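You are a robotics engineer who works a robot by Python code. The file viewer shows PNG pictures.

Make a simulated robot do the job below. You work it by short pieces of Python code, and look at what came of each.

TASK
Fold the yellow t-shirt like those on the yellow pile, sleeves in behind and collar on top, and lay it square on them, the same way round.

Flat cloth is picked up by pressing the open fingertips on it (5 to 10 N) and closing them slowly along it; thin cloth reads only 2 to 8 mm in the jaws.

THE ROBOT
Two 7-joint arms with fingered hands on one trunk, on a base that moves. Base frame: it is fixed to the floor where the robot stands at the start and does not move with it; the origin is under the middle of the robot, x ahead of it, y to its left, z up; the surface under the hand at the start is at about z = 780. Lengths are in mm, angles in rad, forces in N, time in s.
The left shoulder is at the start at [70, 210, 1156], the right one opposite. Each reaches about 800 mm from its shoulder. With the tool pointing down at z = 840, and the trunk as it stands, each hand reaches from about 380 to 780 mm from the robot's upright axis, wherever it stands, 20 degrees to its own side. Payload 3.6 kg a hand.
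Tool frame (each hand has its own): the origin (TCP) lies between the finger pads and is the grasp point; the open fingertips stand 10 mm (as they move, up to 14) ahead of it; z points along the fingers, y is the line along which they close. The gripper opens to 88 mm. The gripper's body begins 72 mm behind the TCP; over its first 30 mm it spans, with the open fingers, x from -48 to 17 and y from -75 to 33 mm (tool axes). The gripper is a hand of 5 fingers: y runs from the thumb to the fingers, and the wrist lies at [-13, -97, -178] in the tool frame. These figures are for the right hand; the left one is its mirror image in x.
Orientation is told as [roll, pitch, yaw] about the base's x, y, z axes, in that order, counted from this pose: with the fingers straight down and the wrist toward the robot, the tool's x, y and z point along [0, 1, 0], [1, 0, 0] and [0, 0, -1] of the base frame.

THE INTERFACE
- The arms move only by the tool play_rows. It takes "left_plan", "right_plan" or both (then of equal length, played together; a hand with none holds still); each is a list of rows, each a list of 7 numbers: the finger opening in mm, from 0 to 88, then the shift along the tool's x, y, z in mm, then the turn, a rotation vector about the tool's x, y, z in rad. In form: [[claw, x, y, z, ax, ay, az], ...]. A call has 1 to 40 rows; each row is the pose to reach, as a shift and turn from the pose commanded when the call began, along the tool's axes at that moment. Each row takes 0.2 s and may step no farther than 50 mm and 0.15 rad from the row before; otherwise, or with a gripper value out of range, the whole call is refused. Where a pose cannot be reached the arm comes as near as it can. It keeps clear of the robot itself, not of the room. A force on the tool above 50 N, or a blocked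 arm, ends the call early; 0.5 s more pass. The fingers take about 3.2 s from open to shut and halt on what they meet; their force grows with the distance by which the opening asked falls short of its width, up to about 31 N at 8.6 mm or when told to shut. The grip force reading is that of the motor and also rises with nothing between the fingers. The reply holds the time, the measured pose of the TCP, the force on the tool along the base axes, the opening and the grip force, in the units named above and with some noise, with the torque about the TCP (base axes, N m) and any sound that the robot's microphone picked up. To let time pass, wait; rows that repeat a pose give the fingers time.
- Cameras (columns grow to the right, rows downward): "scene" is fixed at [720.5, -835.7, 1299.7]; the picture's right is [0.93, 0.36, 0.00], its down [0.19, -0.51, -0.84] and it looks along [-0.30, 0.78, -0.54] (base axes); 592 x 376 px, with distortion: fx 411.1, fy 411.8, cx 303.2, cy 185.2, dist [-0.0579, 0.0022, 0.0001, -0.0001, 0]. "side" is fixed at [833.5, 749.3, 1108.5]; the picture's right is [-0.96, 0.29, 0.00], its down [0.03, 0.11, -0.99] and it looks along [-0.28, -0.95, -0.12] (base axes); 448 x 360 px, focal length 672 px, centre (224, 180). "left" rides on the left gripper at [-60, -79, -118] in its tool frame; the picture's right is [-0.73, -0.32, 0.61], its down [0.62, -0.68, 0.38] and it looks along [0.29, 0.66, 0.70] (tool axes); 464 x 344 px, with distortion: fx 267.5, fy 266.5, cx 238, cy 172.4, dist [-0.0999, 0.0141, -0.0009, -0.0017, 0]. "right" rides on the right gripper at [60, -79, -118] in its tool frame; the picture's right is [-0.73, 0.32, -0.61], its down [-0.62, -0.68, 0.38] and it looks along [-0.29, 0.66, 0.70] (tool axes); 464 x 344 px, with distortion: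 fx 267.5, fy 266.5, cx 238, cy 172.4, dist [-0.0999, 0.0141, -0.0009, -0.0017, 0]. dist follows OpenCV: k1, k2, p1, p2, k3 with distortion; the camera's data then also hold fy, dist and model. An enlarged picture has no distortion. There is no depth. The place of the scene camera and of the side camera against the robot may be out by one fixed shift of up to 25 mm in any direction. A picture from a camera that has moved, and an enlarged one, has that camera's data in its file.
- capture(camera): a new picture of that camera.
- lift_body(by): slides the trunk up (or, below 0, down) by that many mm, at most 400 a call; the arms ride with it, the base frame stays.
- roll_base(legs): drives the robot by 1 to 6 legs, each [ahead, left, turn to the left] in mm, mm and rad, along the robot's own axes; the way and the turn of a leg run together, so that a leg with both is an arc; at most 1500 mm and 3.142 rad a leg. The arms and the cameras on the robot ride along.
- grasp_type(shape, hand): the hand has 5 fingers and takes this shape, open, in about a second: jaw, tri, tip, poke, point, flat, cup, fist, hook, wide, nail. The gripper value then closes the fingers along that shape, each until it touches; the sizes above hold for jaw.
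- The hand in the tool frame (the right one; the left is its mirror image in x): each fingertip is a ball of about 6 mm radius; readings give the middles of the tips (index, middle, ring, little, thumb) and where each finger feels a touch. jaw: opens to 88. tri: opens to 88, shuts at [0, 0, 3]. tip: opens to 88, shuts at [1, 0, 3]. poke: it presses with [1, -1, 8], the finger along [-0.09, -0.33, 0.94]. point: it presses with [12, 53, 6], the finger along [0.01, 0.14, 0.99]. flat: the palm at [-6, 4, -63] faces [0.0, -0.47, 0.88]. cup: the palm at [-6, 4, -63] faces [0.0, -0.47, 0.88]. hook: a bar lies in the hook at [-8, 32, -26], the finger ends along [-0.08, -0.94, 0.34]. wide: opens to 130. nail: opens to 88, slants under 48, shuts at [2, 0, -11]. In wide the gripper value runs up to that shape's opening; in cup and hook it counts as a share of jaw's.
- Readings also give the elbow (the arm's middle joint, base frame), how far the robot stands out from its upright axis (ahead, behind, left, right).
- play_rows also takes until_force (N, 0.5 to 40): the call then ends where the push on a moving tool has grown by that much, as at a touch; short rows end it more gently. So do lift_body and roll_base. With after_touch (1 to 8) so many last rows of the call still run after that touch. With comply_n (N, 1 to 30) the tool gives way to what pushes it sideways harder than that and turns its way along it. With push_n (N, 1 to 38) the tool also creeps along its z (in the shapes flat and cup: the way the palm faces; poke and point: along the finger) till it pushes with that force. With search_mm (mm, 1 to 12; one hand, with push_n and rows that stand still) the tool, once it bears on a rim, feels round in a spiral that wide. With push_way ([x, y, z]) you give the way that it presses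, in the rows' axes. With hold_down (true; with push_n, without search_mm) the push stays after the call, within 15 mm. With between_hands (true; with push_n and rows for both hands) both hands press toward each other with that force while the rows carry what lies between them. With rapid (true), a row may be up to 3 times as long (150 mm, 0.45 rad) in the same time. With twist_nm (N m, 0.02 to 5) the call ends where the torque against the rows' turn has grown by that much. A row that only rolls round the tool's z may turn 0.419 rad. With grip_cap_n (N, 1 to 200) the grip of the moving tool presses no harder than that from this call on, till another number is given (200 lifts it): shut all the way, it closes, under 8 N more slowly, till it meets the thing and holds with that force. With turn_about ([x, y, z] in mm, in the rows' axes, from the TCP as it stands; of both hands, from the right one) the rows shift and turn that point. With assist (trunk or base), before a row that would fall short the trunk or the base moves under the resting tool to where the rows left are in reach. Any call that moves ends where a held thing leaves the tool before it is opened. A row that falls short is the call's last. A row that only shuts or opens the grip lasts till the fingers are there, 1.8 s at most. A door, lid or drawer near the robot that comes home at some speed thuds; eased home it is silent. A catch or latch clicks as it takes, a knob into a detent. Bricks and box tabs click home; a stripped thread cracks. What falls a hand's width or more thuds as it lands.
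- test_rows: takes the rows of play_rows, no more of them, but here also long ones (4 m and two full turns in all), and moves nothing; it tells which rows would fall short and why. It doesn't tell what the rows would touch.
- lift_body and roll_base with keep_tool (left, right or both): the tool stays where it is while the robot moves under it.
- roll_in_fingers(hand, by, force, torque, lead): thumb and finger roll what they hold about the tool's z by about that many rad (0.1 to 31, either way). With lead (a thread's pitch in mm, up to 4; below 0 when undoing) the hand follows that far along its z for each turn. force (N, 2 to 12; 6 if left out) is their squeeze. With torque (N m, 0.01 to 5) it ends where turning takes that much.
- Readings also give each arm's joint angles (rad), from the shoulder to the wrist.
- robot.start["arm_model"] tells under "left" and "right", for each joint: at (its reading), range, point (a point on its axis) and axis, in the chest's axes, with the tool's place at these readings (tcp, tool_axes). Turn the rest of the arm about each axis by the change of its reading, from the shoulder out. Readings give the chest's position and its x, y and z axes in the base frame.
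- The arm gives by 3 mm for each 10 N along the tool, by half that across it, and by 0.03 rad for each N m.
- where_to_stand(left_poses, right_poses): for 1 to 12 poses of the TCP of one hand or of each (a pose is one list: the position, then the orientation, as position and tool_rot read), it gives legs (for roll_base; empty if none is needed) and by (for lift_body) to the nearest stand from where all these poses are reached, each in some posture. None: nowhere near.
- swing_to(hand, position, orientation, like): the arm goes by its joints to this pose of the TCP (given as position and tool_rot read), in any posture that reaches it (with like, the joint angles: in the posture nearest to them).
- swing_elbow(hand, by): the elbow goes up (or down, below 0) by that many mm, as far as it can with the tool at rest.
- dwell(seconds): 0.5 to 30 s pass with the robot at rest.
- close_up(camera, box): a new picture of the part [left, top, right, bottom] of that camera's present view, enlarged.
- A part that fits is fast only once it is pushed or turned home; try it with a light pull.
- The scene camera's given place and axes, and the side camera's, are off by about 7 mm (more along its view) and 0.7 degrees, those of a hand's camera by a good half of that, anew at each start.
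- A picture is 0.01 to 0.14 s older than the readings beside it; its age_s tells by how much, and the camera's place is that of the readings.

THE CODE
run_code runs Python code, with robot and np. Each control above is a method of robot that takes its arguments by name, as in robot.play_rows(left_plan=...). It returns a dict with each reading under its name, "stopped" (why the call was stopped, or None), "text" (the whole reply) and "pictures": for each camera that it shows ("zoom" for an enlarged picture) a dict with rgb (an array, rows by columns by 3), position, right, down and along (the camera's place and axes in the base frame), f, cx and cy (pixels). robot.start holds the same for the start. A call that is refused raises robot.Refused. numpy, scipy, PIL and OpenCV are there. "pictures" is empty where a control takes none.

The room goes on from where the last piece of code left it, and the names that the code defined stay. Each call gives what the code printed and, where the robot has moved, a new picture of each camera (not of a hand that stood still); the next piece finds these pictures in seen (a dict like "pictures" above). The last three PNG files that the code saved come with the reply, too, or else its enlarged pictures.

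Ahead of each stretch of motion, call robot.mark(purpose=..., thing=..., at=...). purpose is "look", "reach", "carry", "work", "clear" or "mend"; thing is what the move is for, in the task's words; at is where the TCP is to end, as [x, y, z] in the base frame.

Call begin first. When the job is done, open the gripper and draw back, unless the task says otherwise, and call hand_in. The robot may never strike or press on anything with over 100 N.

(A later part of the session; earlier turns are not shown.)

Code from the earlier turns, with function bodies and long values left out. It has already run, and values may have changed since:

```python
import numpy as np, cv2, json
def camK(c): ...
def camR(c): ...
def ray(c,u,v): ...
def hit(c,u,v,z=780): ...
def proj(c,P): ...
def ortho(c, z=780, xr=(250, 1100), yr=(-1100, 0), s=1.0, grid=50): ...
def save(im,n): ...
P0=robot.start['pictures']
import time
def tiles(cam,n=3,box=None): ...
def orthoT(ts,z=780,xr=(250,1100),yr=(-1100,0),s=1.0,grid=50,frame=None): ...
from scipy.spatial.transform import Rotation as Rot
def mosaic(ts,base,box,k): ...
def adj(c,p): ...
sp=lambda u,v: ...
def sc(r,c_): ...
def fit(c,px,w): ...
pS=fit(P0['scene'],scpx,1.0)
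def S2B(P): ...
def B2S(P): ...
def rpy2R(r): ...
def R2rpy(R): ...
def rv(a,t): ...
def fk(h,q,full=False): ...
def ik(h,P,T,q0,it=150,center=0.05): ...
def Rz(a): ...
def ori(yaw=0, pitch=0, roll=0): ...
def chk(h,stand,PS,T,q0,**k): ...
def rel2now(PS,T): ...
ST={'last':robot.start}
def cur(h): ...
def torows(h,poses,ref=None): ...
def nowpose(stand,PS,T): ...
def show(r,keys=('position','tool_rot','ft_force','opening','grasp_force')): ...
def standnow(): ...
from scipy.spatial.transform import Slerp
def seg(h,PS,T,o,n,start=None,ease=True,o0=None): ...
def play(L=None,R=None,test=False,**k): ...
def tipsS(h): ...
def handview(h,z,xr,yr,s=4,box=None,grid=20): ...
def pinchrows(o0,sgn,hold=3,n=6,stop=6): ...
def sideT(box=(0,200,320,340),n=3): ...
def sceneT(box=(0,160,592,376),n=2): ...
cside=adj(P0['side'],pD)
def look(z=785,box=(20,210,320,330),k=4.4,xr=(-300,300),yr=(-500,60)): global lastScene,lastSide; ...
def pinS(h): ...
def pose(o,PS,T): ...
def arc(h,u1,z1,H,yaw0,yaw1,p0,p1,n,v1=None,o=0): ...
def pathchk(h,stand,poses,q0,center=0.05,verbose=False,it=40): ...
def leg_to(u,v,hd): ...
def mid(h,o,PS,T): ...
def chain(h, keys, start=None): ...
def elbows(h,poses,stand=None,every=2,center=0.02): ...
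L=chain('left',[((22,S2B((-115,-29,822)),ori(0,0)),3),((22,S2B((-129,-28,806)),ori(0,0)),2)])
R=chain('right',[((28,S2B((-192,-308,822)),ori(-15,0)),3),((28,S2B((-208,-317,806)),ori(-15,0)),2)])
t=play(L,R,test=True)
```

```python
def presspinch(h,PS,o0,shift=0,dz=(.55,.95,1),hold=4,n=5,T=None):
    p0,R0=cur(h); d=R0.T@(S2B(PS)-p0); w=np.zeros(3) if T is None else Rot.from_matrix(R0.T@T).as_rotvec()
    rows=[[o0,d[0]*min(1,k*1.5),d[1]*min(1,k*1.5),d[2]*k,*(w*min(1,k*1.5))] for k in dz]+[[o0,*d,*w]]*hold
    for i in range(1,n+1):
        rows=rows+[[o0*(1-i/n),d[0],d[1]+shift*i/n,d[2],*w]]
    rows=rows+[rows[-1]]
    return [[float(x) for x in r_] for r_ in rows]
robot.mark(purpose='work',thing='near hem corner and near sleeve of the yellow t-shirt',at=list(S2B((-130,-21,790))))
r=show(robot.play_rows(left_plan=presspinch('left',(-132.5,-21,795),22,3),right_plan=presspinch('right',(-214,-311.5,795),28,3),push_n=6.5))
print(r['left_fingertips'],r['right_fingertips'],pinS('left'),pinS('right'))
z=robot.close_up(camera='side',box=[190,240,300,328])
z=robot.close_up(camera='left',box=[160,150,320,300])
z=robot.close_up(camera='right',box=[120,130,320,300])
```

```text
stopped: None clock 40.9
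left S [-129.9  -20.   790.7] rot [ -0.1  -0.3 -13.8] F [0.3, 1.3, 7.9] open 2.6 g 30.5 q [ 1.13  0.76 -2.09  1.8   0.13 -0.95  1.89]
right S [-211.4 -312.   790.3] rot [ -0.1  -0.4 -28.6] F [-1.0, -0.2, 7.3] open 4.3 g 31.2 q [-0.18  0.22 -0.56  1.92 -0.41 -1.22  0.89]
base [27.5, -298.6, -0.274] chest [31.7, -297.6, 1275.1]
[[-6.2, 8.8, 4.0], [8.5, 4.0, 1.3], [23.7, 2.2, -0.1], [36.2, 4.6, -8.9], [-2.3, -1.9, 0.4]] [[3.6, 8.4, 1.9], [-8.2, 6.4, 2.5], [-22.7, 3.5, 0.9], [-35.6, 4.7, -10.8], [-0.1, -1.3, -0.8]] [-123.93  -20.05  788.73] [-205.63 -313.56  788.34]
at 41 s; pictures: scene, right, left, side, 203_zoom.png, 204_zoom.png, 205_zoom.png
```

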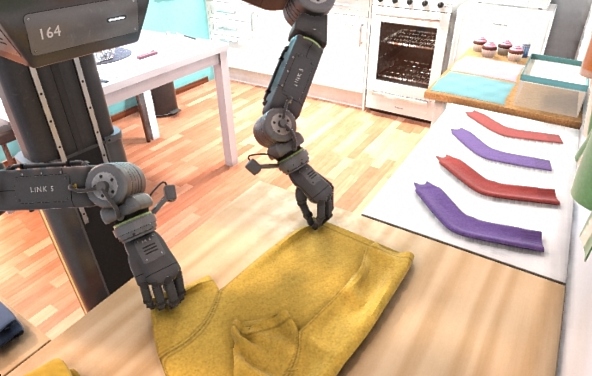

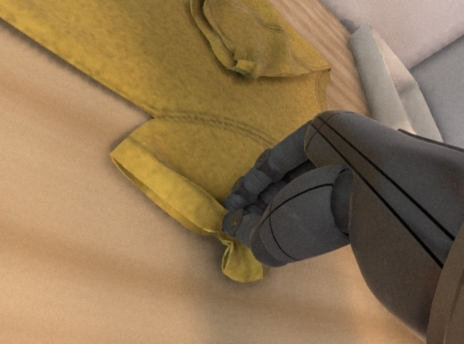

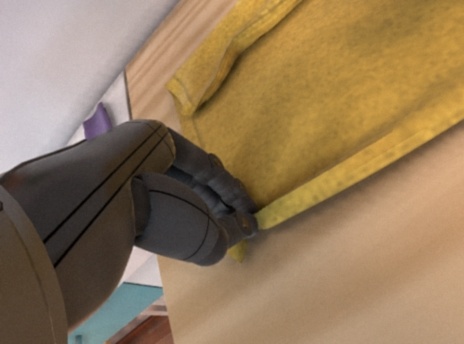

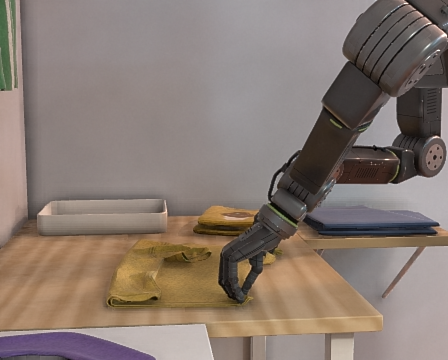

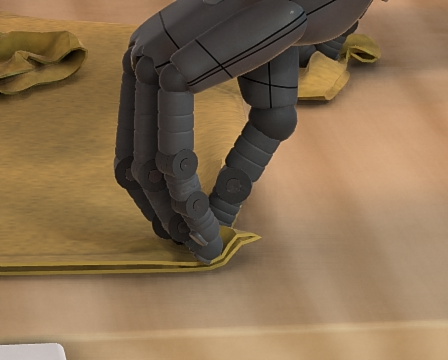

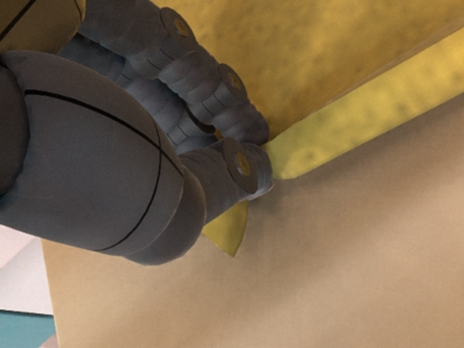

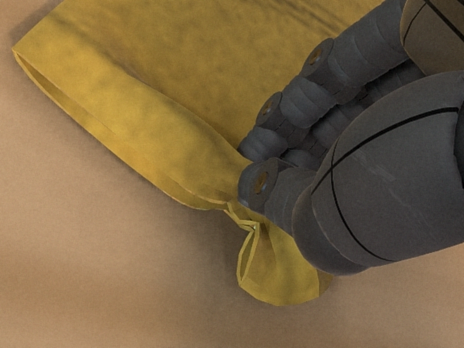

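```python
PIN=np.array([0,3.5,2.])
LA=arc('left',-84,808,14,0,0,0,-18,16); RA=arc('right',-24,820,66,-15,12,0,-18,16,v1=-322)
elbows('right',RA,every=3)
t=play(LA,RA,test=True)
if 'short' not in t['text']:
    robot.mark(purpose='work',thing='near side and sleeve of the yellow t-shirt',at=list(LA[-1][1]))
    r=play(LA[:12],RA[:12]); look(z=792)
```

```text
right 0 [-210. -313.  805.] [-0.16  0.23 -0.54  1.97 -0.34 -1.27  0.83] 0.0 [-554. -454.  974.]
   right 3 [-184. -315.  845.] [-0.07  0.18 -0.45  2.02 -0.18 -1.4   0.59] 0.0 [-525. -442.  971.]
   right 6 [-137. -317.  869.] [ 0.01 -0.35 -0.02  1.91 -0.32 -1.4  -0.08] 0.0 [-492. -297.  988.]
   right 9 [ -84. -319.  872.] [ 0.24 -0.39  0.12  1.67 -0.33 -1.4  -0.22] 3.5 [-429. -290. 1006.]
   right 12 [ -42. -321.  854.] [ 0.42 -0.32  0.15  1.39 -0.26 -1.39 -0.24] 0.0 [-379. -314. 1020.]
   right 15 [ -27. -323.  823.] [ 0.51 -0.22  0.1   1.14 -0.16 -1.32 -0.25] 0.0 [-353. -341. 1029.]
every row is in reach
left fingertips at the last pose, as now bent (base frame): [[565.0, -260.0, 802.0], [565.0, -246.0, 806.0], [567.0, -231.0, 807.0], [574.0, -219.0, 816.0], [557.0, -254.0, 808.0]]
right fingertips at the last pose, as now bent (base frame): [[553.0, -557.0, 815.0], [551.0, -569.0, 816.0], [548.0, -584.0, 818.0], [553.0, -597.0, 827.0], [545.0, -561.0, 821.0]]
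stopped: stopped in row 9 (left hand): the held thing left the tool; the commanded pose is now the measured one clock 44.3
left S [-104.6  -20.5  812.9] rot [ -0.1  10.2 -13.3] F [-0.3, -0.3, 0.8] open 0.0 g 16.8 q [ 1.29  0.72 -2.11  1.72  0.57 -0.85  1.63]
right S [-104.3 -318.7  870.8] rot [  0.2  10.  -13.8] F [-0.4, -0.3, -0.1] open 0.0 g 30.8 q [ 0.89  0.66 -1.38  1.8   0.56 -1.25  1.19]
base [27.6, -298.5, -0.274] chest [35.0, -299.0, 1275.4]
at 45 s; pictures: scene, right, left, side, a.png, b.png
```

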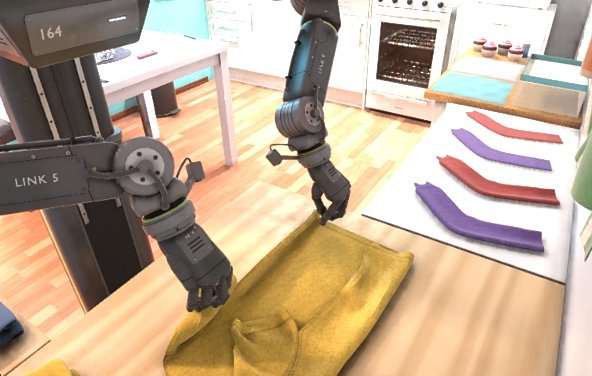

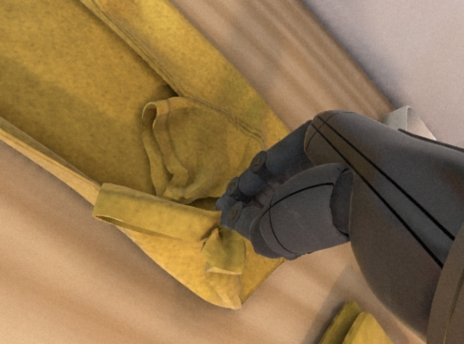

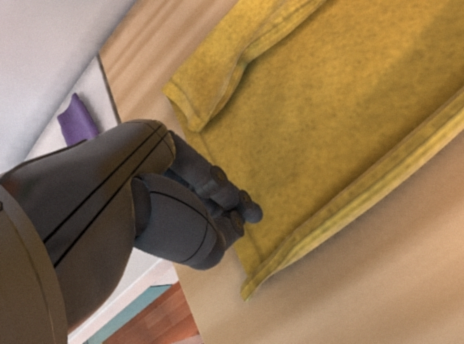

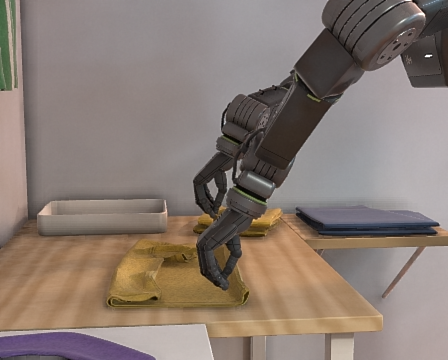

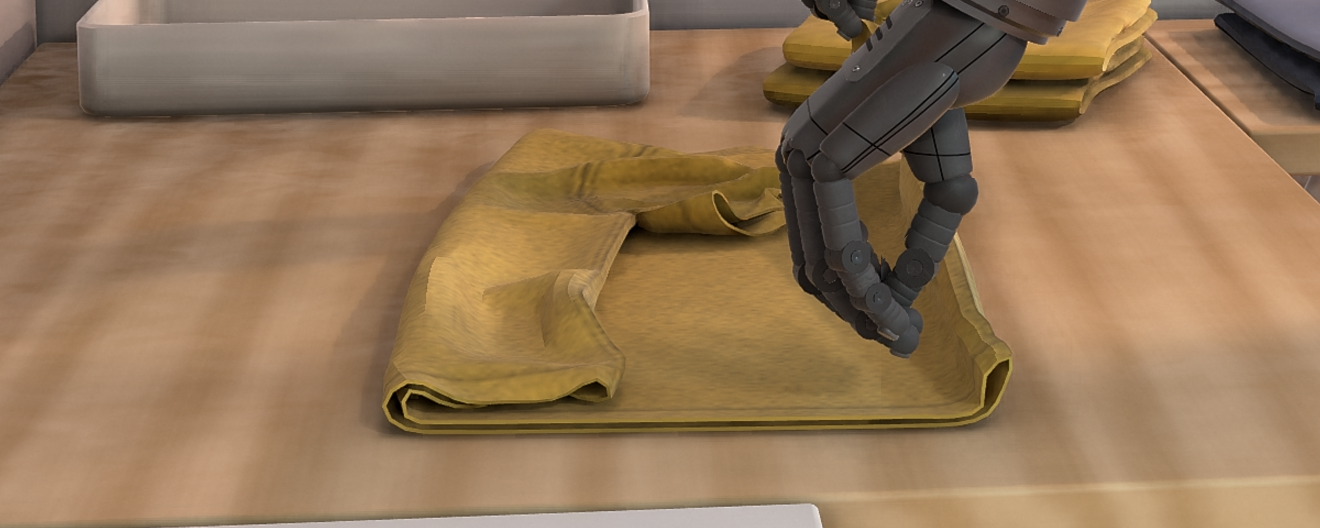

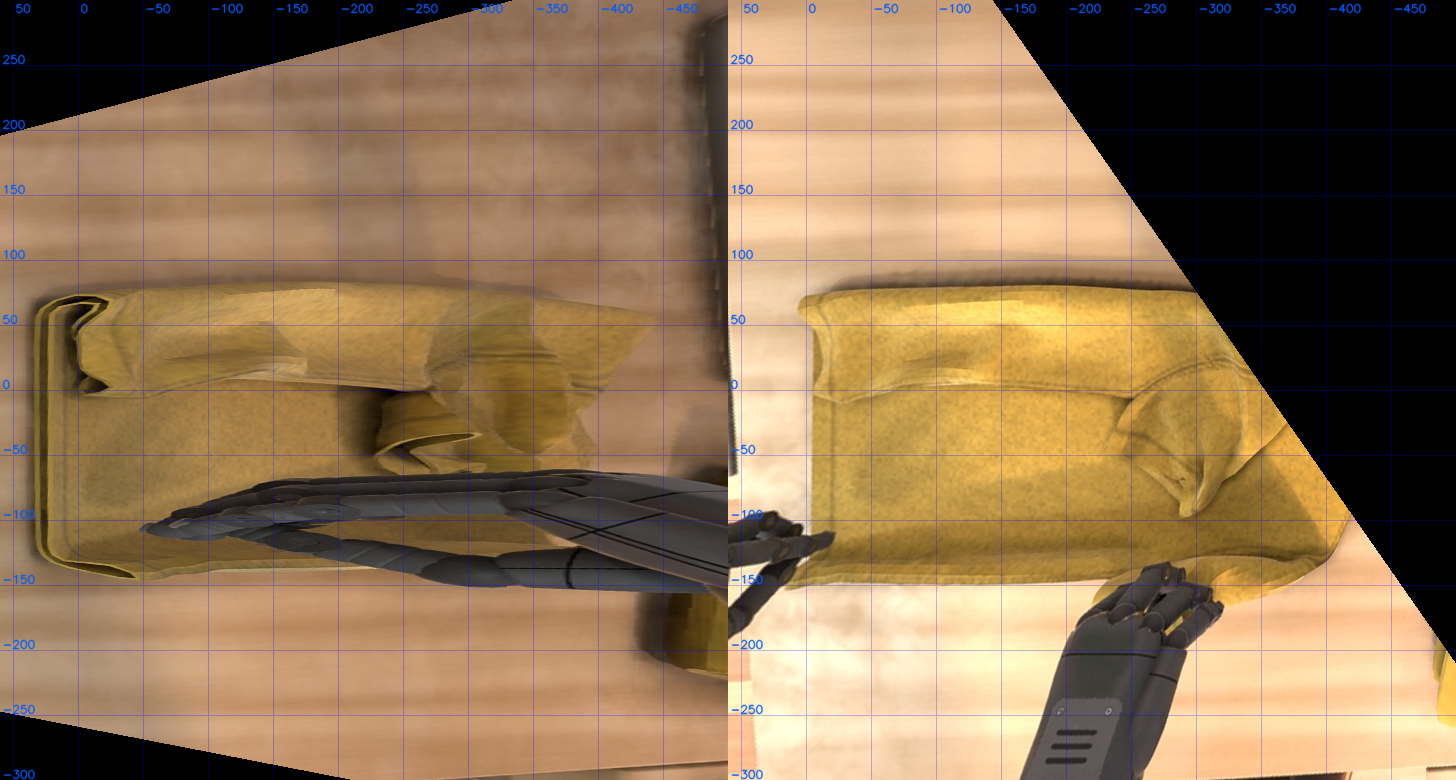

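```python
def tri(obs):
    A=np.zeros((3,3)); b=np.zeros(3)
    for c,u,v in obs:
        d=ray(c,u,v); M=np.eye(3)-np.outer(d,d); A+=M; b+=M@np.array(c['position'])
    return np.linalg.solve(A,b)
print('corner',B2S(tri([(seen['left'],246,299),(cside,20+1005/4.4,210+350/4.4)])))
print([B2S(hit(seen['left'],246,299,z)).round() for z in (800,805,810)],[B2S(hit(seen['left'],275,262,z)).round() for z in (800,805,810)],[B2S(hit(seen['left'],330,228,z)).round() for z in (800,805,810)])
z=robot.close_up(camera='left',box=[180,170,400,334])
```

```text
corner [-140.72    0.09  807.85]
[array([-140.,    5.,  800.]), array([-140.,    2.,  805.]), array([-141.,   -1.,  810.])] [array([-131.,  -22.,  800.]), array([-132.,  -24.,  805.]), array([-133.,  -26.,  810.])] [array([-132.,  -58.,  800.]), array([-133.,  -59.,  805.]), array([-134.,  -60.,  810.])]
at 45 s; pictures: 223_zoom.png
```

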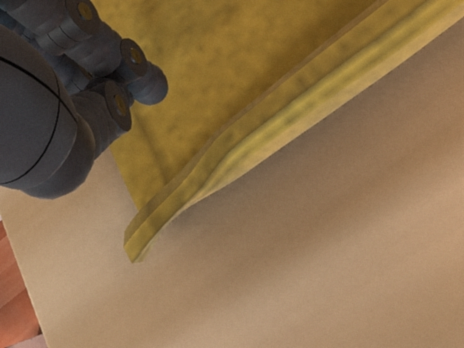

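```python
L=chain('left',[(pose(14,(-108,-22,824),ori(0,-3)),2),(pose(30,(-130,-22,824),ori(0,7)),3),(pose(30,(-134,-22,799),ori(0,12)),3)])
L+= [pose(o,(-134,-22,799),ori(0,12)) for o in (22,14,6,0,0)]
t=play(L,test=True)
robot.mark(purpose='mend',thing='near hem corner of the yellow t-shirt',at=list(L[-1][1]))
r=play(L); print(r['left_fingertips'])
z=robot.close_up(camera='side',box=[190,240,300,328])
z=robot.close_up(camera='left',box=[160,150,320,300])
```

```text
every row is in reach
left fingertips at the last pose, as now bent (base frame): [[512.0, -250.0, 797.0], [511.0, -233.0, 801.0], [516.0, -220.0, 800.0], [519.0, -207.0, 810.0], [513.0, -243.0, 806.0]]
stopped: None clock 49.7
left S [-137.8  -21.8  800.4] rot [ -0.2 -12.2 -13.7] F [0.1, 0.3, -0.7] open 5.8 g 31.0 q [ 1.03  0.79 -2.07  1.88 -0.2  -1.12  2.04]
right S [-104.  -319.2  870.8] rot [  0.1  10.  -13.7] F [-0.4, -0.5, 0.0] open 0.0 g 30.8 q [ 0.89  0.66 -1.38  1.79  0.56 -1.24  1.19]
base [27.6, -298.6, -0.274] chest [34.7, -298.9, 1275.5]
[[-6.4, 11.5, 3.0], [7.8, 6.9, 1.9], [22.7, 5.2, 0.2], [34.9, 5.9, -10.0], [-1.4, 1.1, -1.6]]
at 50 s; pictures: scene, left, side, 226_zoom.png, 227_zoom.png
```

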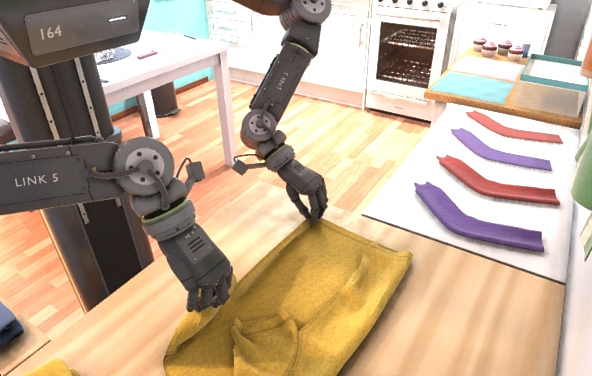

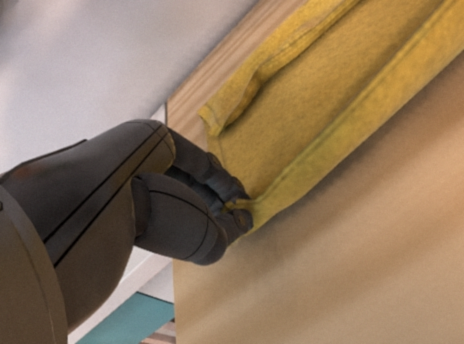

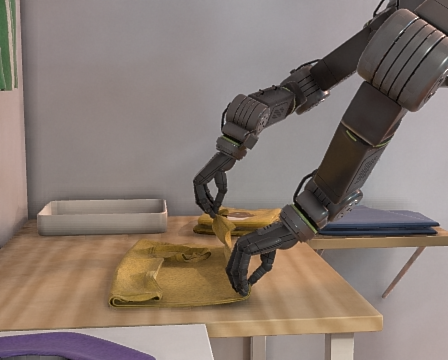

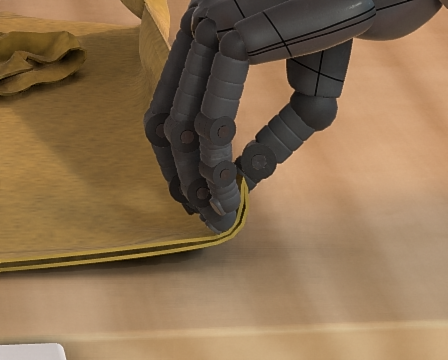

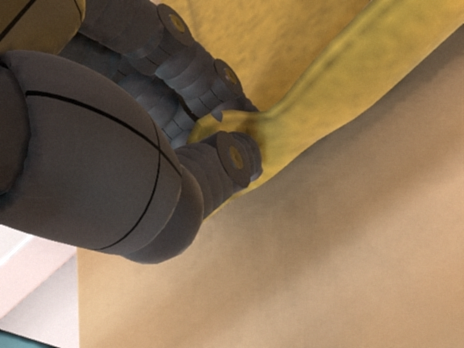

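```python
PIN=np.array([0,6,2.])
print(pinS('left'),pinS('right'))
L=chain('left',[(pose(0,(-121,-22,815),ori(0,3)),2),(pose(0,(-100,-22,823),ori(0,-8)),2),(pose(0,(-78,-22,818),ori(0,-18)),2),(pose(0,(-62,-22,806),ori(0,-26)),3)])
R=chain('right',[(pose(0,(-86,-320,868),ori(2,-11)),2),(pose(0,(-62,-321,860),ori(6,-14)),2),(pose(0,(-38,-322,843),ori(9,-17)),2),(pose(0,(-20,-323,821),ori(12,-20)),3)])
t=play(L,R,test=True)
if 'short' not in t['text']:
    robot.mark(purpose='work',thing='near side and sleeve of the yellow t-shirt',at=list(L[-1][1]))
    r=play(L,R); look(z=792)
```

```text
[-131.55  -21.86  799.71] [ -98.46 -319.16  867.79]
every row is in reach
left fingertips at the last pose, as now bent (base frame): [[585.0, -266.0, 801.0], [586.0, -251.0, 805.0], [588.0, -237.0, 807.0], [596.0, -227.0, 816.0], [581.0, -260.0, 811.0]]
right fingertips at the last pose, as now bent (base frame): [[552.0, -555.0, 819.0], [550.0, -568.0, 820.0], [545.0, -585.0, 824.0], [549.0, -598.0, 834.0], [549.0, -559.0, 824.0]]
stopped: None clock 52.4
left S [-65.9 -22.  809.8] rot [  0.3  26.2 -13.4] F [0.3, -1.3, 3.0] open 0.0 g 31.1 q [ 1.36  0.55 -2.13  1.33  1.31 -0.78  1.05]
right S [ -25.1 -324.1  825. ] rot [ 0.  20.  -1.9] F [-0.3, -0.4, 0.1] open 0.0 g 30.9 q [ 0.98  0.4  -1.38  1.14  0.93 -1.05  0.57]
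base [27.6, -298.6, -0.274] chest [36.0, -299.2, 1274.1]
at 52 s; pictures: scene, right, left, side, a.png, b.png
```

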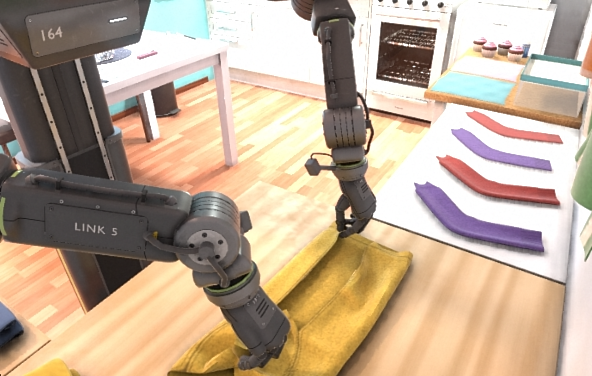

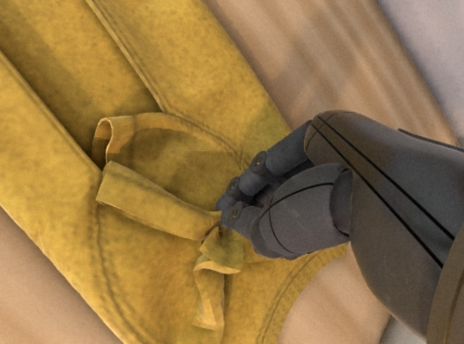

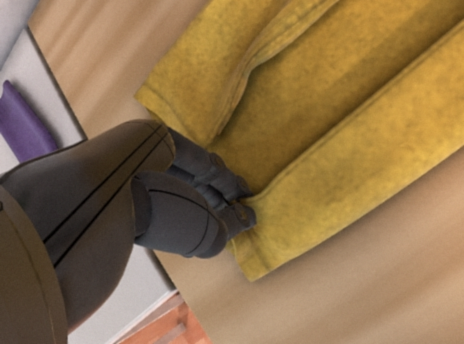

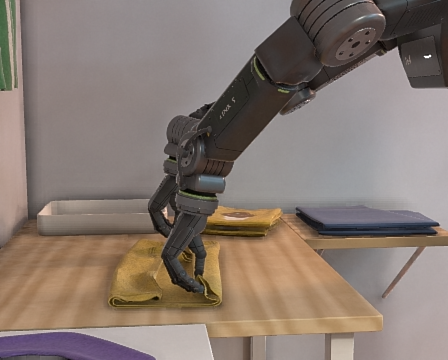

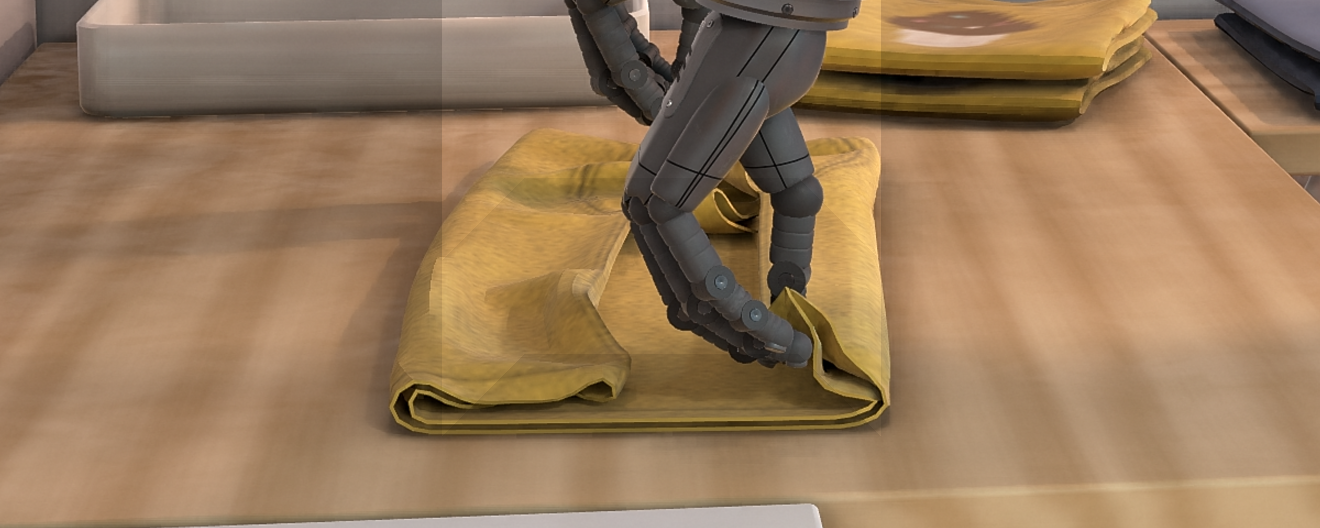

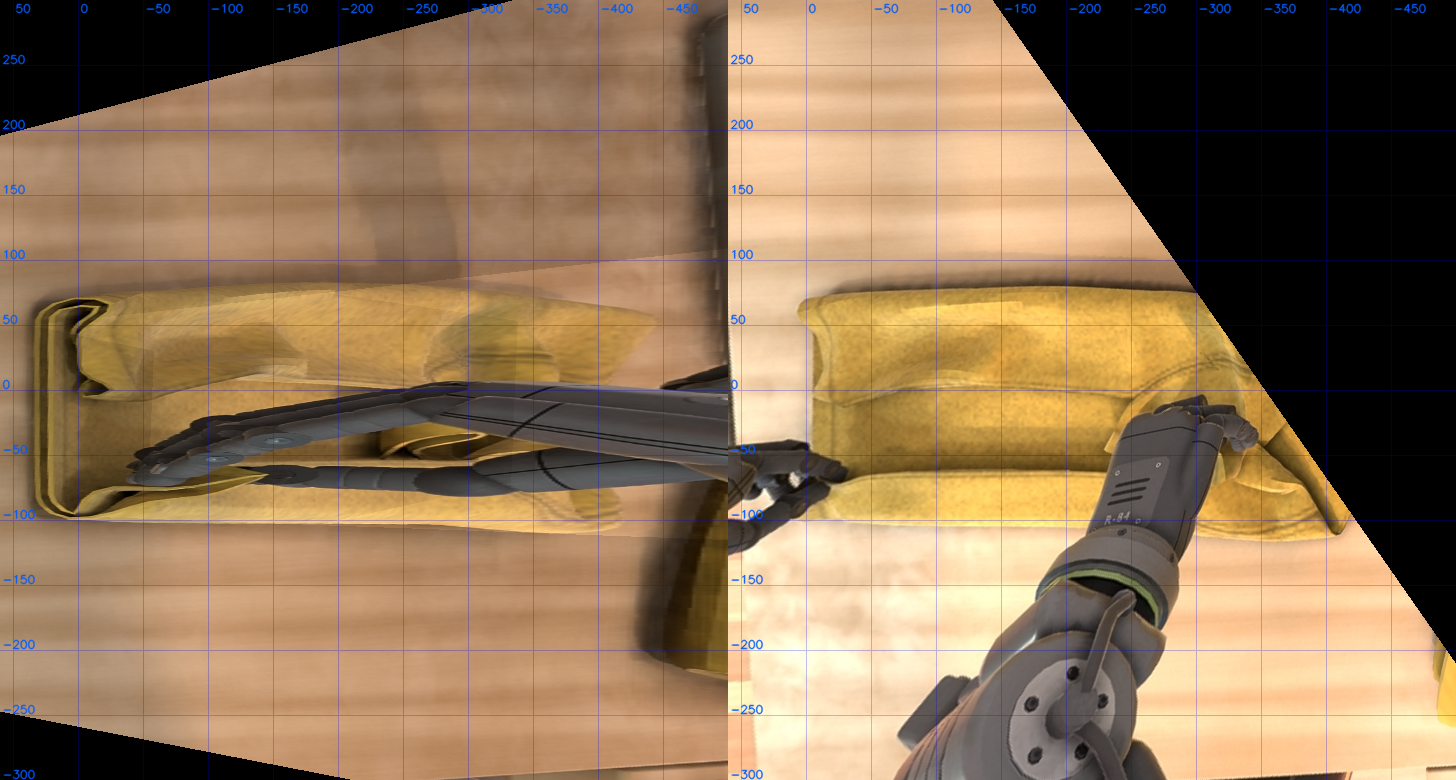

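```python
L=chain('left',[(pose(0,(-53,-22,810),ori(0,-23)),1),(pose(14,(-50,-22,812),ori(0,-12)),2),(pose(24,(-46,-22,808),ori(0,2)),2),(pose(24,(-22,-22,805),ori(0,12)),2),(pose(24,(0,-22,809),ori(0,12)),2),(pose(30,(10,-25,860),ori(0,5)),3)])
R=chain('right',[(pose(0,(-9,-323,822),ori(12,-18)),1),(pose(14,(-8,-323,824),ori(13,-8)),2),(pose(28,(-8,-322,819),ori(15,4)),2),(pose(32,(22,-314,815),ori(17,12)),2),(pose(32,(62,-304,815),ori(20,12)),2),(pose(36,(70,-305,866),ori(25,5)),3)])
t=play(L,R,test=True)
if 'short' not in t['text']:
    robot.mark(purpose='clear',thing='near flap of the yellow t-shirt',at=list(L[-1][1]))
    r=play(L,R); look(z=792)
```

```text
every row is in reach
left fingertips at the last pose, as now bent (base frame): [[655.0, -289.0, 858.0], [652.0, -274.0, 859.0], [652.0, -256.0, 861.0], [656.0, -245.0, 872.0], [647.0, -283.0, 863.0]]
right fingertips at the last pose, as now bent (base frame): [[643.0, -558.0, 864.0], [644.0, -571.0, 865.0], [641.0, -589.0, 866.0], [644.0, -602.0, 877.0], [639.0, -563.0, 868.0]]
stopped: None clock 56.0
left S [  3.1 -25.  861.7] rot [  0.   -5.3 -13.5] F [0.3, -0.4, -0.9] open 30.5 g 0.0 q [ 1.36  0.65 -2.07  1.56  0.4  -0.79  1.71]
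right S [  64.3 -306.9  867. ] rot [ 0.3 -5.2 11.4] F [-0.3, -0.3, -0.8] open 35.5 g 0.1 q [ 1.16  0.41 -1.65  1.06  1.01 -0.47  0.47]
base [27.6, -298.6, -0.274] chest [35.9, -299.1, 1274.8]
at 56 s; pictures: scene, right, left, side, a.png, b.png
```

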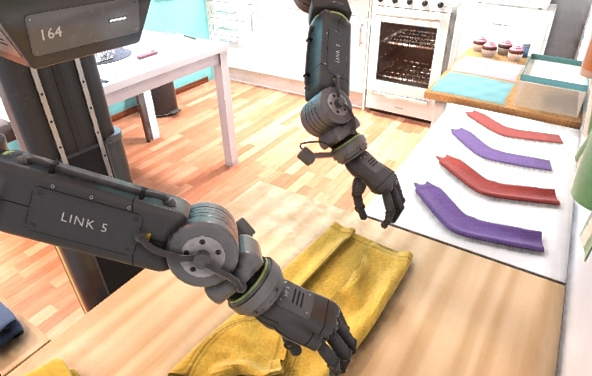

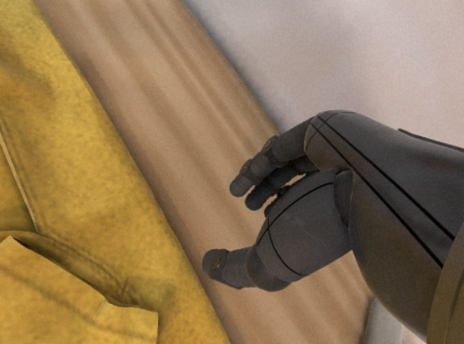

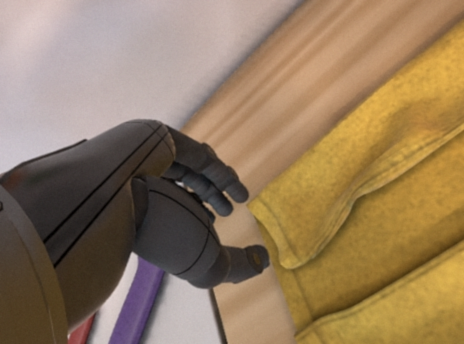

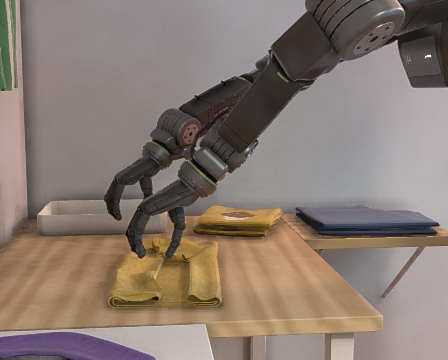

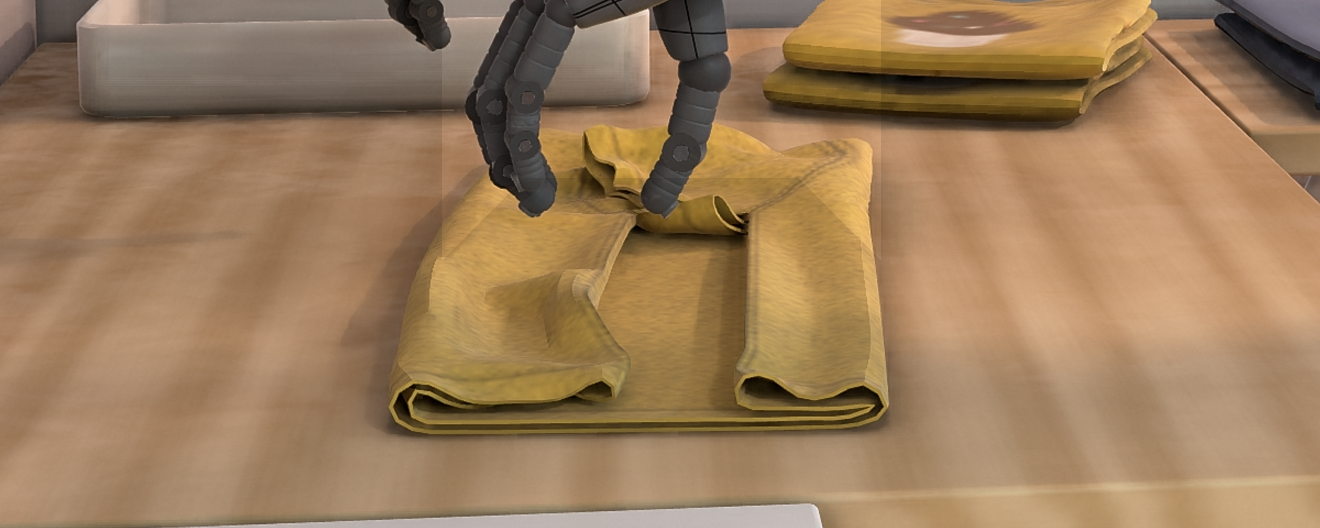

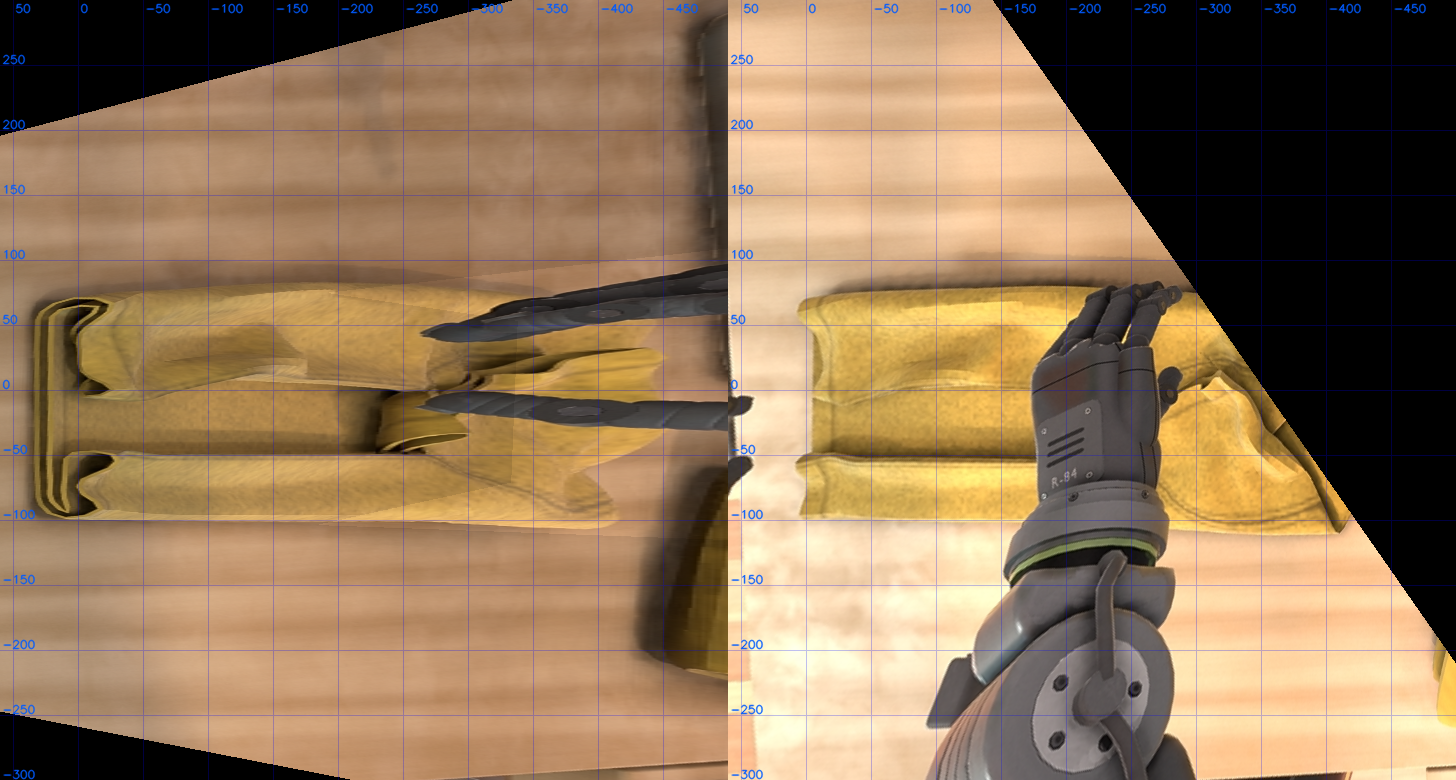

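```python
cscene=adj(P0['scene'],pS)
for n,(u,v) in {'legA':(88,263),'legB':(233,168),'chairleg':(31,211),'chairleg2':(91,179),'chair3':(102,165)}.items(): print(n,B2S(hit(cscene,u,v,0)).round())
for n,(u,v) in {'dtCorner':(30,118),'dtCorner2':(228,42)}.items(): print(n,B2S(hit(cscene,u,v,750)).round())
print(standnow())
# chest corners from stand 1 pictures
c1=np.array([77.0,-321.7,1155.6]); R1=Rz(-0.0648)
for n,a,b in [('frontR bottom',(70,140),(365,148)),('frontL bottom',(160,104),(440,159))]:
    print(n,R1.T@(tri([(cscene,*a),(cside,*b)])-c1))
TR3=tiles('right',2,(0,100,260,344))
z=robot.close_up(camera='scene',box=[150,260,330,376])
z=robot.close_up(camera='side',box=[110,215,230,290])
```

```text
legA [-1345.   -17.     0.]
legB [-1381.   987.     0.]
chairleg [-1968.    23.     0.]
chairleg2 [-1994.   399.     0.]
chair3 [-2089.   535.     0.]
dtCorner [-1253.   -61.   750.]
dtCorner2 [-1391.  1051.   750.]
(np.float64(-583.640823144368), np.float64(-189.17674159199538), np.float64(-2.1096574861079858), np.float64(1274.8))
frontR bottom [ 120.45 -132.1  -148.55]
frontL bottom [  95.15   92.57 -162.28]
at 56 s; pictures: 264_zoom.png, 265_zoom.png, 266_zoom.png
```

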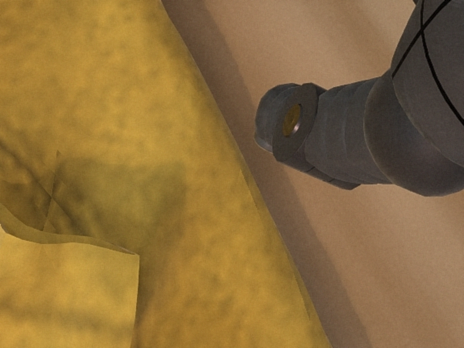

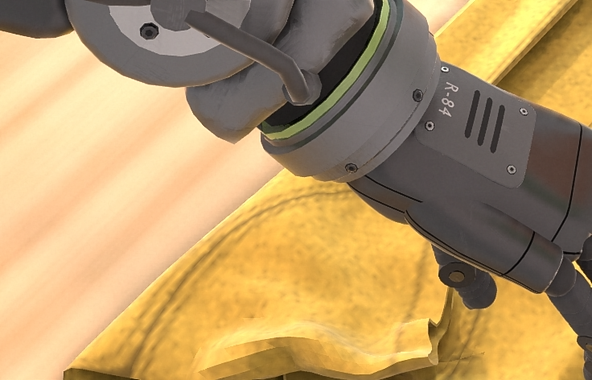

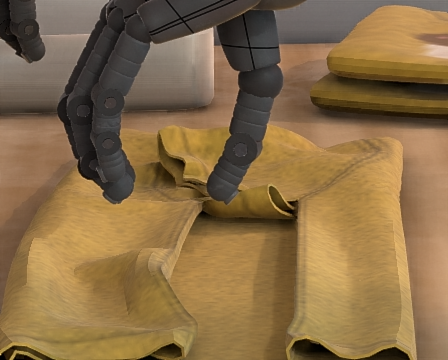

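```python
def asnow(stand,po):
    s=standnow(); o,P,T=po
    M=Rz(np.radians(s[2]-stand[2])); return (o,S2B([s[0],s[1],s[3]])+M@(P-S2B([stand[0],stand[1],stand[3]])),M@T)
def tst(seq,quiet=False):
    # seq: list of (stand, leftpose, rightpose)
    a={}
    if seq[0][1] is not None: a['left_plan']=torows('left',[asnow(s,l) for s,l,_ in seq])
    if seq[0][2] is not None: a['right_plan']=torows('right',[asnow(s,r_) for s,_,r_ in seq])
    t=robot.test_rows(**a)['text']
    t='\n'.join(x for x in t.split('\n') if 'fingertips' not in x)
    if not quiet: print(t)
    return t
def seqA(st,yr,yl,pr1,pl1):
    return [(st,pose(40,(-92,-330,880),ori(yl/2,0)),pose(40,(60,-400,880),ori(yr/2+10,0))),
            (st,pose(40,(-92,-402,840),ori(yl,0)),pose(40,(48,-425,840),ori(yr,0))),
            (st,pose(40,(-92,-402,792),ori(yl,0)),pose(40,(48,-425,792),ori(yr,0))),
            (st,pose(0,(-91,-350,905),ori(yl,pl1*.25)),pose(0,(49,-370,915),ori(yr,pr1*.25))),
            (st,pose(0,(-90,-225,950),ori(yl,pl1*.5)),pose(0,(50,-225,965),ori(yr,pr1*.5))),
            (st,pose(0,(-89,-100,915),ori(yl,pl1*.75)),pose(0,(51,-85,925),ori(yr,pr1*.75))),
            (st,pose(0,(-88,-45,825),ori(yl,pl1)),pose(0,(52,-25,825),ori(yr,pr1)))]
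t0=time.time()
for st in [(-490,-240,15,1200),(-490,-240,15,1275),(-480,-260,8,1200),(-480,-260,22,1200)]:
    for yr,yl,pr,pl in [(80,-75,-25,25),(105,65,-20,-20)]:
        print(st,yr,yl); tst(seqA(st,yr,yl,pr,pl))
print(time.time()-t0)
```

```text
(-490, -240, 15, 1200) 80 -75
every row is in reach
(-490, -240, 15, 1200) 105 65
left hand would fall short: row 1, 2, 3, 4, 5 (row 1: joint 2, 6 at its end (1 is at the shoulder); short by 40.0 mm and 0.035 rad; another posture of the arm reaches the last pose; with assist the robot looks for a place from which the rows are in reach)
(-490, -240, 15, 1275) 80 -75
right hand would fall short: row 7 (row 7: the arm is stretched; short by 32.0 mm and 0.035 rad; the last pose is in reach with the trunk moved by -100.0 mm; with assist the robot looks for a place from which the rows are in reach)
(-490, -240, 15, 1275) 105 65
left hand would fall short: row 1, 2, 3, 4, 5 (row 1: joint 2, 6 at its end (1 is at the shoulder); short by 42.0 mm and 0.035 rad; another posture of the arm reaches the last pose; with assist the robot looks for a place from which the rows are in reach)
right hand would fall short: row 7 (row 7: the arm is stretched; short by 39.0 mm and 0.035 rad; the last pose is in reach with the trunk moved by -100.0 mm; with assist the robot looks for a place from which the rows are in reach)
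(-480, -260, 8, 1200) 80 -75
right hand would fall short: row 7 (row 7: joint 2 at its end (1 is at the shoulder); short by 45.0 mm and 0.035 rad; no clear posture reaches the last pose from here; it does with the base 71.0 mm ahead and 71.0 to the left; it does with the tool turned by [0.122, -0.489, 0.157] rad about the base axes; with assist the robot looks for a place from which the rows are in reach)
(-480, -260, 8, 1200) 105 65
left hand would fall short: row 2, 3, 4, 5 (row 2: joint 2, 6 at its end (1 is at the shoulder); short by 81.0 mm and 0.541 rad; another posture of the arm reaches the last pose; with assist the robot looks for a place from which the rows are in reach)
right hand would fall short: row 7 (row 7: joint 2 at its end (1 is at the shoulder); short by 54.0 mm and 0.052 rad; no clear posture reaches the last pose from here; it does with the base 71.0 mm ahead and 71.0 to the left; with assist the robot looks for a place from which the rows are in reach)
(-480, -260, 22, 1200) 80 -75
every row is in reach
(-480, -260, 22, 1200) 105 65
left hand would fall short: row 1, 2, 3, 4, 5 (row 1: joint 2, 6 at its end (1 is at the shoulder); short by 58.0 mm and 0.017 rad; another posture of the arm reaches the last pose; with assist the robot looks for a place from which the rows are in reach)
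3.6471798419952393
at 56 s; pictures: scene, side
```

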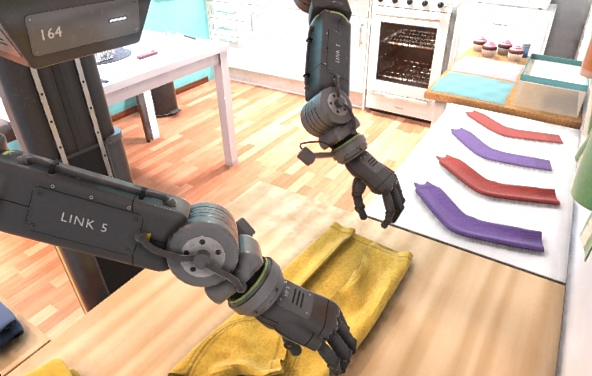

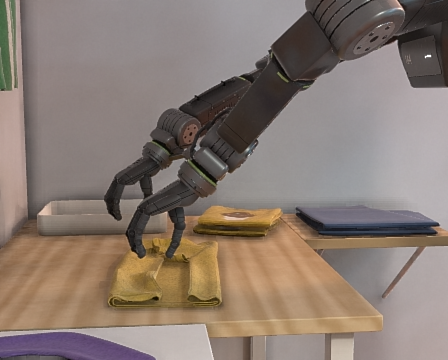

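```python
def tang(u,v,axis):
    d=ray(cscene,u,v); n=np.array([-d[1],d[0]]); n/=np.linalg.norm(n); return float(n@(np.array(axis)-cscene['position'][:2])), np.degrees(np.arctan2(n[1],n[0]))
print([tang(u,v,(2.5,-2)) for u,v in[(99,120),(143,268),(170,125),(195,230)]])
print([tang(u,v,(77,-321.7)) for u,v in[(17,185),(80,312),(118,175),(150,262)]])
print([tang(u,v,(35,-299)) for u,v in[(15,160),(83,308),(118,135),(153,258)]])
def pk(c,dirn,z,w,aR,aL,pR,pL,o=0):
    # c: middle between the pinches, dirn: yaw from fold to free ends
    rr=np.array([np.sin(np.radians(dirn)),-np.cos(np.radians(dirn))]); c=np.array(c,float)
    return pose(o,(*(c-rr*w/2),z),ori(dirn+aL,pL)),pose(o,(*(c+rr*w/2),z),ori(dirn+aR,pR))
def relc(st,c): return (Rz(-np.radians(st[2]))@np.array([c[0]-st[0],c[1]-st[1],0]))[:2]
def absc(st,c): return (Rz(np.radians(st[2]))@np.array([c[0],c[1],0]))[:2]+np.array(st[:2])
def seqB(sB,sC,aR,aL,pg=(10,10),pc=(-10,-10),pe=(15,15),zup=1404,w=125):
    s=[]; cB=(-12,-205); c1=(-198,-695); c2=(-155,-525)
    l,r_=pk(cB,90,880,w+120,aR,aL,0,0); l=pose(0,(-90,-150,880),ori((90+aL)/2,0)); r_=pose(0,(50,-250,880),ori((90+aR)/2,0)); s.append((sB,l,r_))
    s.append((sB,*pk(cB,90,850,w,aR,aL,*pg))); s.append((sB,*pk(cB,90,798,w,aR,aL,*pg)))
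    sB2=(*sB[:3],zup); sC2=(*sC[:3],zup)
    s.append((sB2,*pk((-12,-100),90,1070,w,aR,aL,*pc)))
    a=relc(sB,(-12,-100)); b=relc(sC,c1); d0=90-sB[2]; d1=-104.5-sC[2]
    for k in (.25,.5,.75,1):
        s.append((sC2,*pk(absc(sC,a+(b-a)*k),sC[2]+d0+(d1-d0)*k,1070,w,aR,aL,*pc)))
    s.append((sC,*pk((-175,-610),-104.5,930,w,aR,aL,0,0)))
    s.append((sC,*pk(c2,-104.5,835,w,aR,aL,*pe)))
    return s
for sB,sC in [((-490,-240,15,1200),(-490,-240,-60,1275)),((-490,-240,35,1275),(-490,-240,-60,1275)),((-490,-240,35,1275),(-560,-160,-60,1275))]:
    for aR,aL in [(25,-25),(45,-45),(70,-70)]:
        print(sB,sC,aR,aL); tst(seqB(sB,sC,aR,aL))
```

```text
[(-181.87191557576105, np.float64(-130.4228251246878)), (-176.55626370016287, np.float64(-130.6983734958505)), (-5.704582002390485, np.float64(-139.47852156617847)), (12.03507913246113, np.float64(-140.38625334416693))]
[(-160.88445796113075, np.float64(-118.49401990154425)), (-149.27700842367767, np.float64(-119.29866151656918)), (20.304943949068445, np.float64(-130.90687223657713)), (36.96989544240945, np.float64(-132.04296001303828))]
[(-147.09289250883964, np.float64(-119.39206298174939)), (-138.74786687956168, np.float64(-119.93771307663603)), (52.07188487335993, np.float64(-132.29071858290592)), (58.06439841381774, np.float64(-132.67818190325113))]
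(-490, -240, 15, 1200) (-490, -240, -60, 1275) 25 -25
left hand would fall short: row 2, 3 (row 2: joint 2, 6 at its end (1 is at the shoulder); short by 20.0 mm and 0.175 rad; another posture of the arm reaches the last pose; with assist the robot looks for a place from which the rows are in reach)
right hand would fall short: row 10 (row 10: joint 2, 6 at its end (1 is at the shoulder); short by 52.0 mm and 0.105 rad; the last pose is in reach with the trunk moved by -400.0 mm; with assist the robot looks for a place from which the rows are in reach)
(-490, -240, 15, 1200) (-490, -240, -60, 1275) 45 -45
left hand would fall short: row 2, 3 (row 2: joint 2, 6 at its end (1 is at the shoulder); short by 5.0 mm and 0.035 rad; another posture of the arm reaches the last pose; with assist the robot looks for a place from which the rows are in reach)
right hand would fall short: row 10 (row 10: joint 2, 6 at its end (1 is at the shoulder); short by 12.0 mm and 0.035 rad; another posture of the arm reaches the last pose; with assist the robot looks for a place from which the rows are in reach)
(-490, -240, 15, 1200) (-490, -240, -60, 1275) 70 -70
right hand would fall short: row 2, 3, 4 (row 2: joint 5, 6 at its end (1 is at the shoulder); short by 13.0 mm and 0.279 rad; another posture of the arm reaches the last pose; with assist the robot looks for a place from which the rows are in reach)
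(-490, -240, 35, 1275) (-490, -240, -60, 1275) 25 -25
left hand would fall short: row 2, 3, 4 (row 2: joint 2, 6 at its end (1 is at the shoulder); short by 50.0 mm and 0.419 rad; another posture of the arm reaches the last pose; with assist the robot looks for a place from which the rows are in reach)
right hand would fall short: row 10 (row 10: joint 2, 6 at its end (1 is at the shoulder); short by 52.0 mm and 0.105 rad; the last pose is in reach with the trunk moved by -400.0 mm; with assist the robot looks for a place from which the rows are in reach)
(-490, -240, 35, 1275) (-490, -240, -60, 1275) 45 -45
left hand would fall short: row 2, 3, 4 (row 2: joint 2, 6 at its end (1 is at the shoulder); short by 34.0 mm and 0.209 rad; another posture of the arm reaches the last pose; with assist the robot looks for a place from which the rows are in reach)
right hand would fall short: row 10 (row 10: joint 2, 6 at its end (1 is at the shoulder); short by 12.0 mm and 0.035 rad; another posture of the arm reaches the last pose; with assist the robot looks for a place from which the rows are in reach)
(-490, -240, 35, 1275) (-490, -240, -60, 1275) 70 -70
right hand would fall short: row 3 (row 3: joint 5, 6 at its end (1 is at the shoulder); short by 35.0 mm and 0.0 rad; another posture of the arm reaches the last pose; with assist the robot looks for a place from which the rows are in reach)
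(-490, -240, 35, 1275) (-560, -160, -60, 1275) 25 -25
left hand would fall short: row 2, 3, 4, 8 (row 2: joint 2, 6 at its end (1 is at the shoulder); short by 50.0 mm and 0.419 rad; another posture of the arm reaches the last pose; with assist the robot looks for a place from which the rows are in reach)
right hand would fall short: row 10 (row 10: the arm would meet the robot's body; short by 8.0 mm and 0.017 rad; the last pose is in reach with the trunk moved by -400.0 mm; with assist the robot looks for a place from which the rows are in reach)
(-490, -240, 35, 1275) (-560, -160, -60, 1275) 45 -45
left hand would fall short: row 2, 3, 4, 8, 9, 10 (row 2: joint 2, 6 at its end (1 is at the shoulder); short by 34.0 mm and 0.209 rad; the last pose is in reach with the trunk moved by -150.0 mm; with assist the robot looks for a place from which the rows are in reach)
(-490, -240, 35, 1275) (-560, -160, -60, 1275) 70 -70
left hand would fall short: row 8, 9, 10 (row 8: the arm is stretched; short by 70.0 mm and 0.401 rad; no clear posture reaches the last pose from here; it does with the base 100.0 mm ahead and 0.0 to the left and the trunk moved by -150.0; it does with the tool turned by [0.052, -0.506, 0.087] rad about the base axes; with assist the robot looks for a place from which the rows are in reach)
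right hand would fall short: row 3 (row 3: joint 5, 6 at its end (1 is at the shoulder); short by 35.0 mm and 0.0 rad; another posture of the arm reaches the last pose; with assist the robot looks for a place from which the rows are in reach)
at 56 s; pictures: scene, side
```

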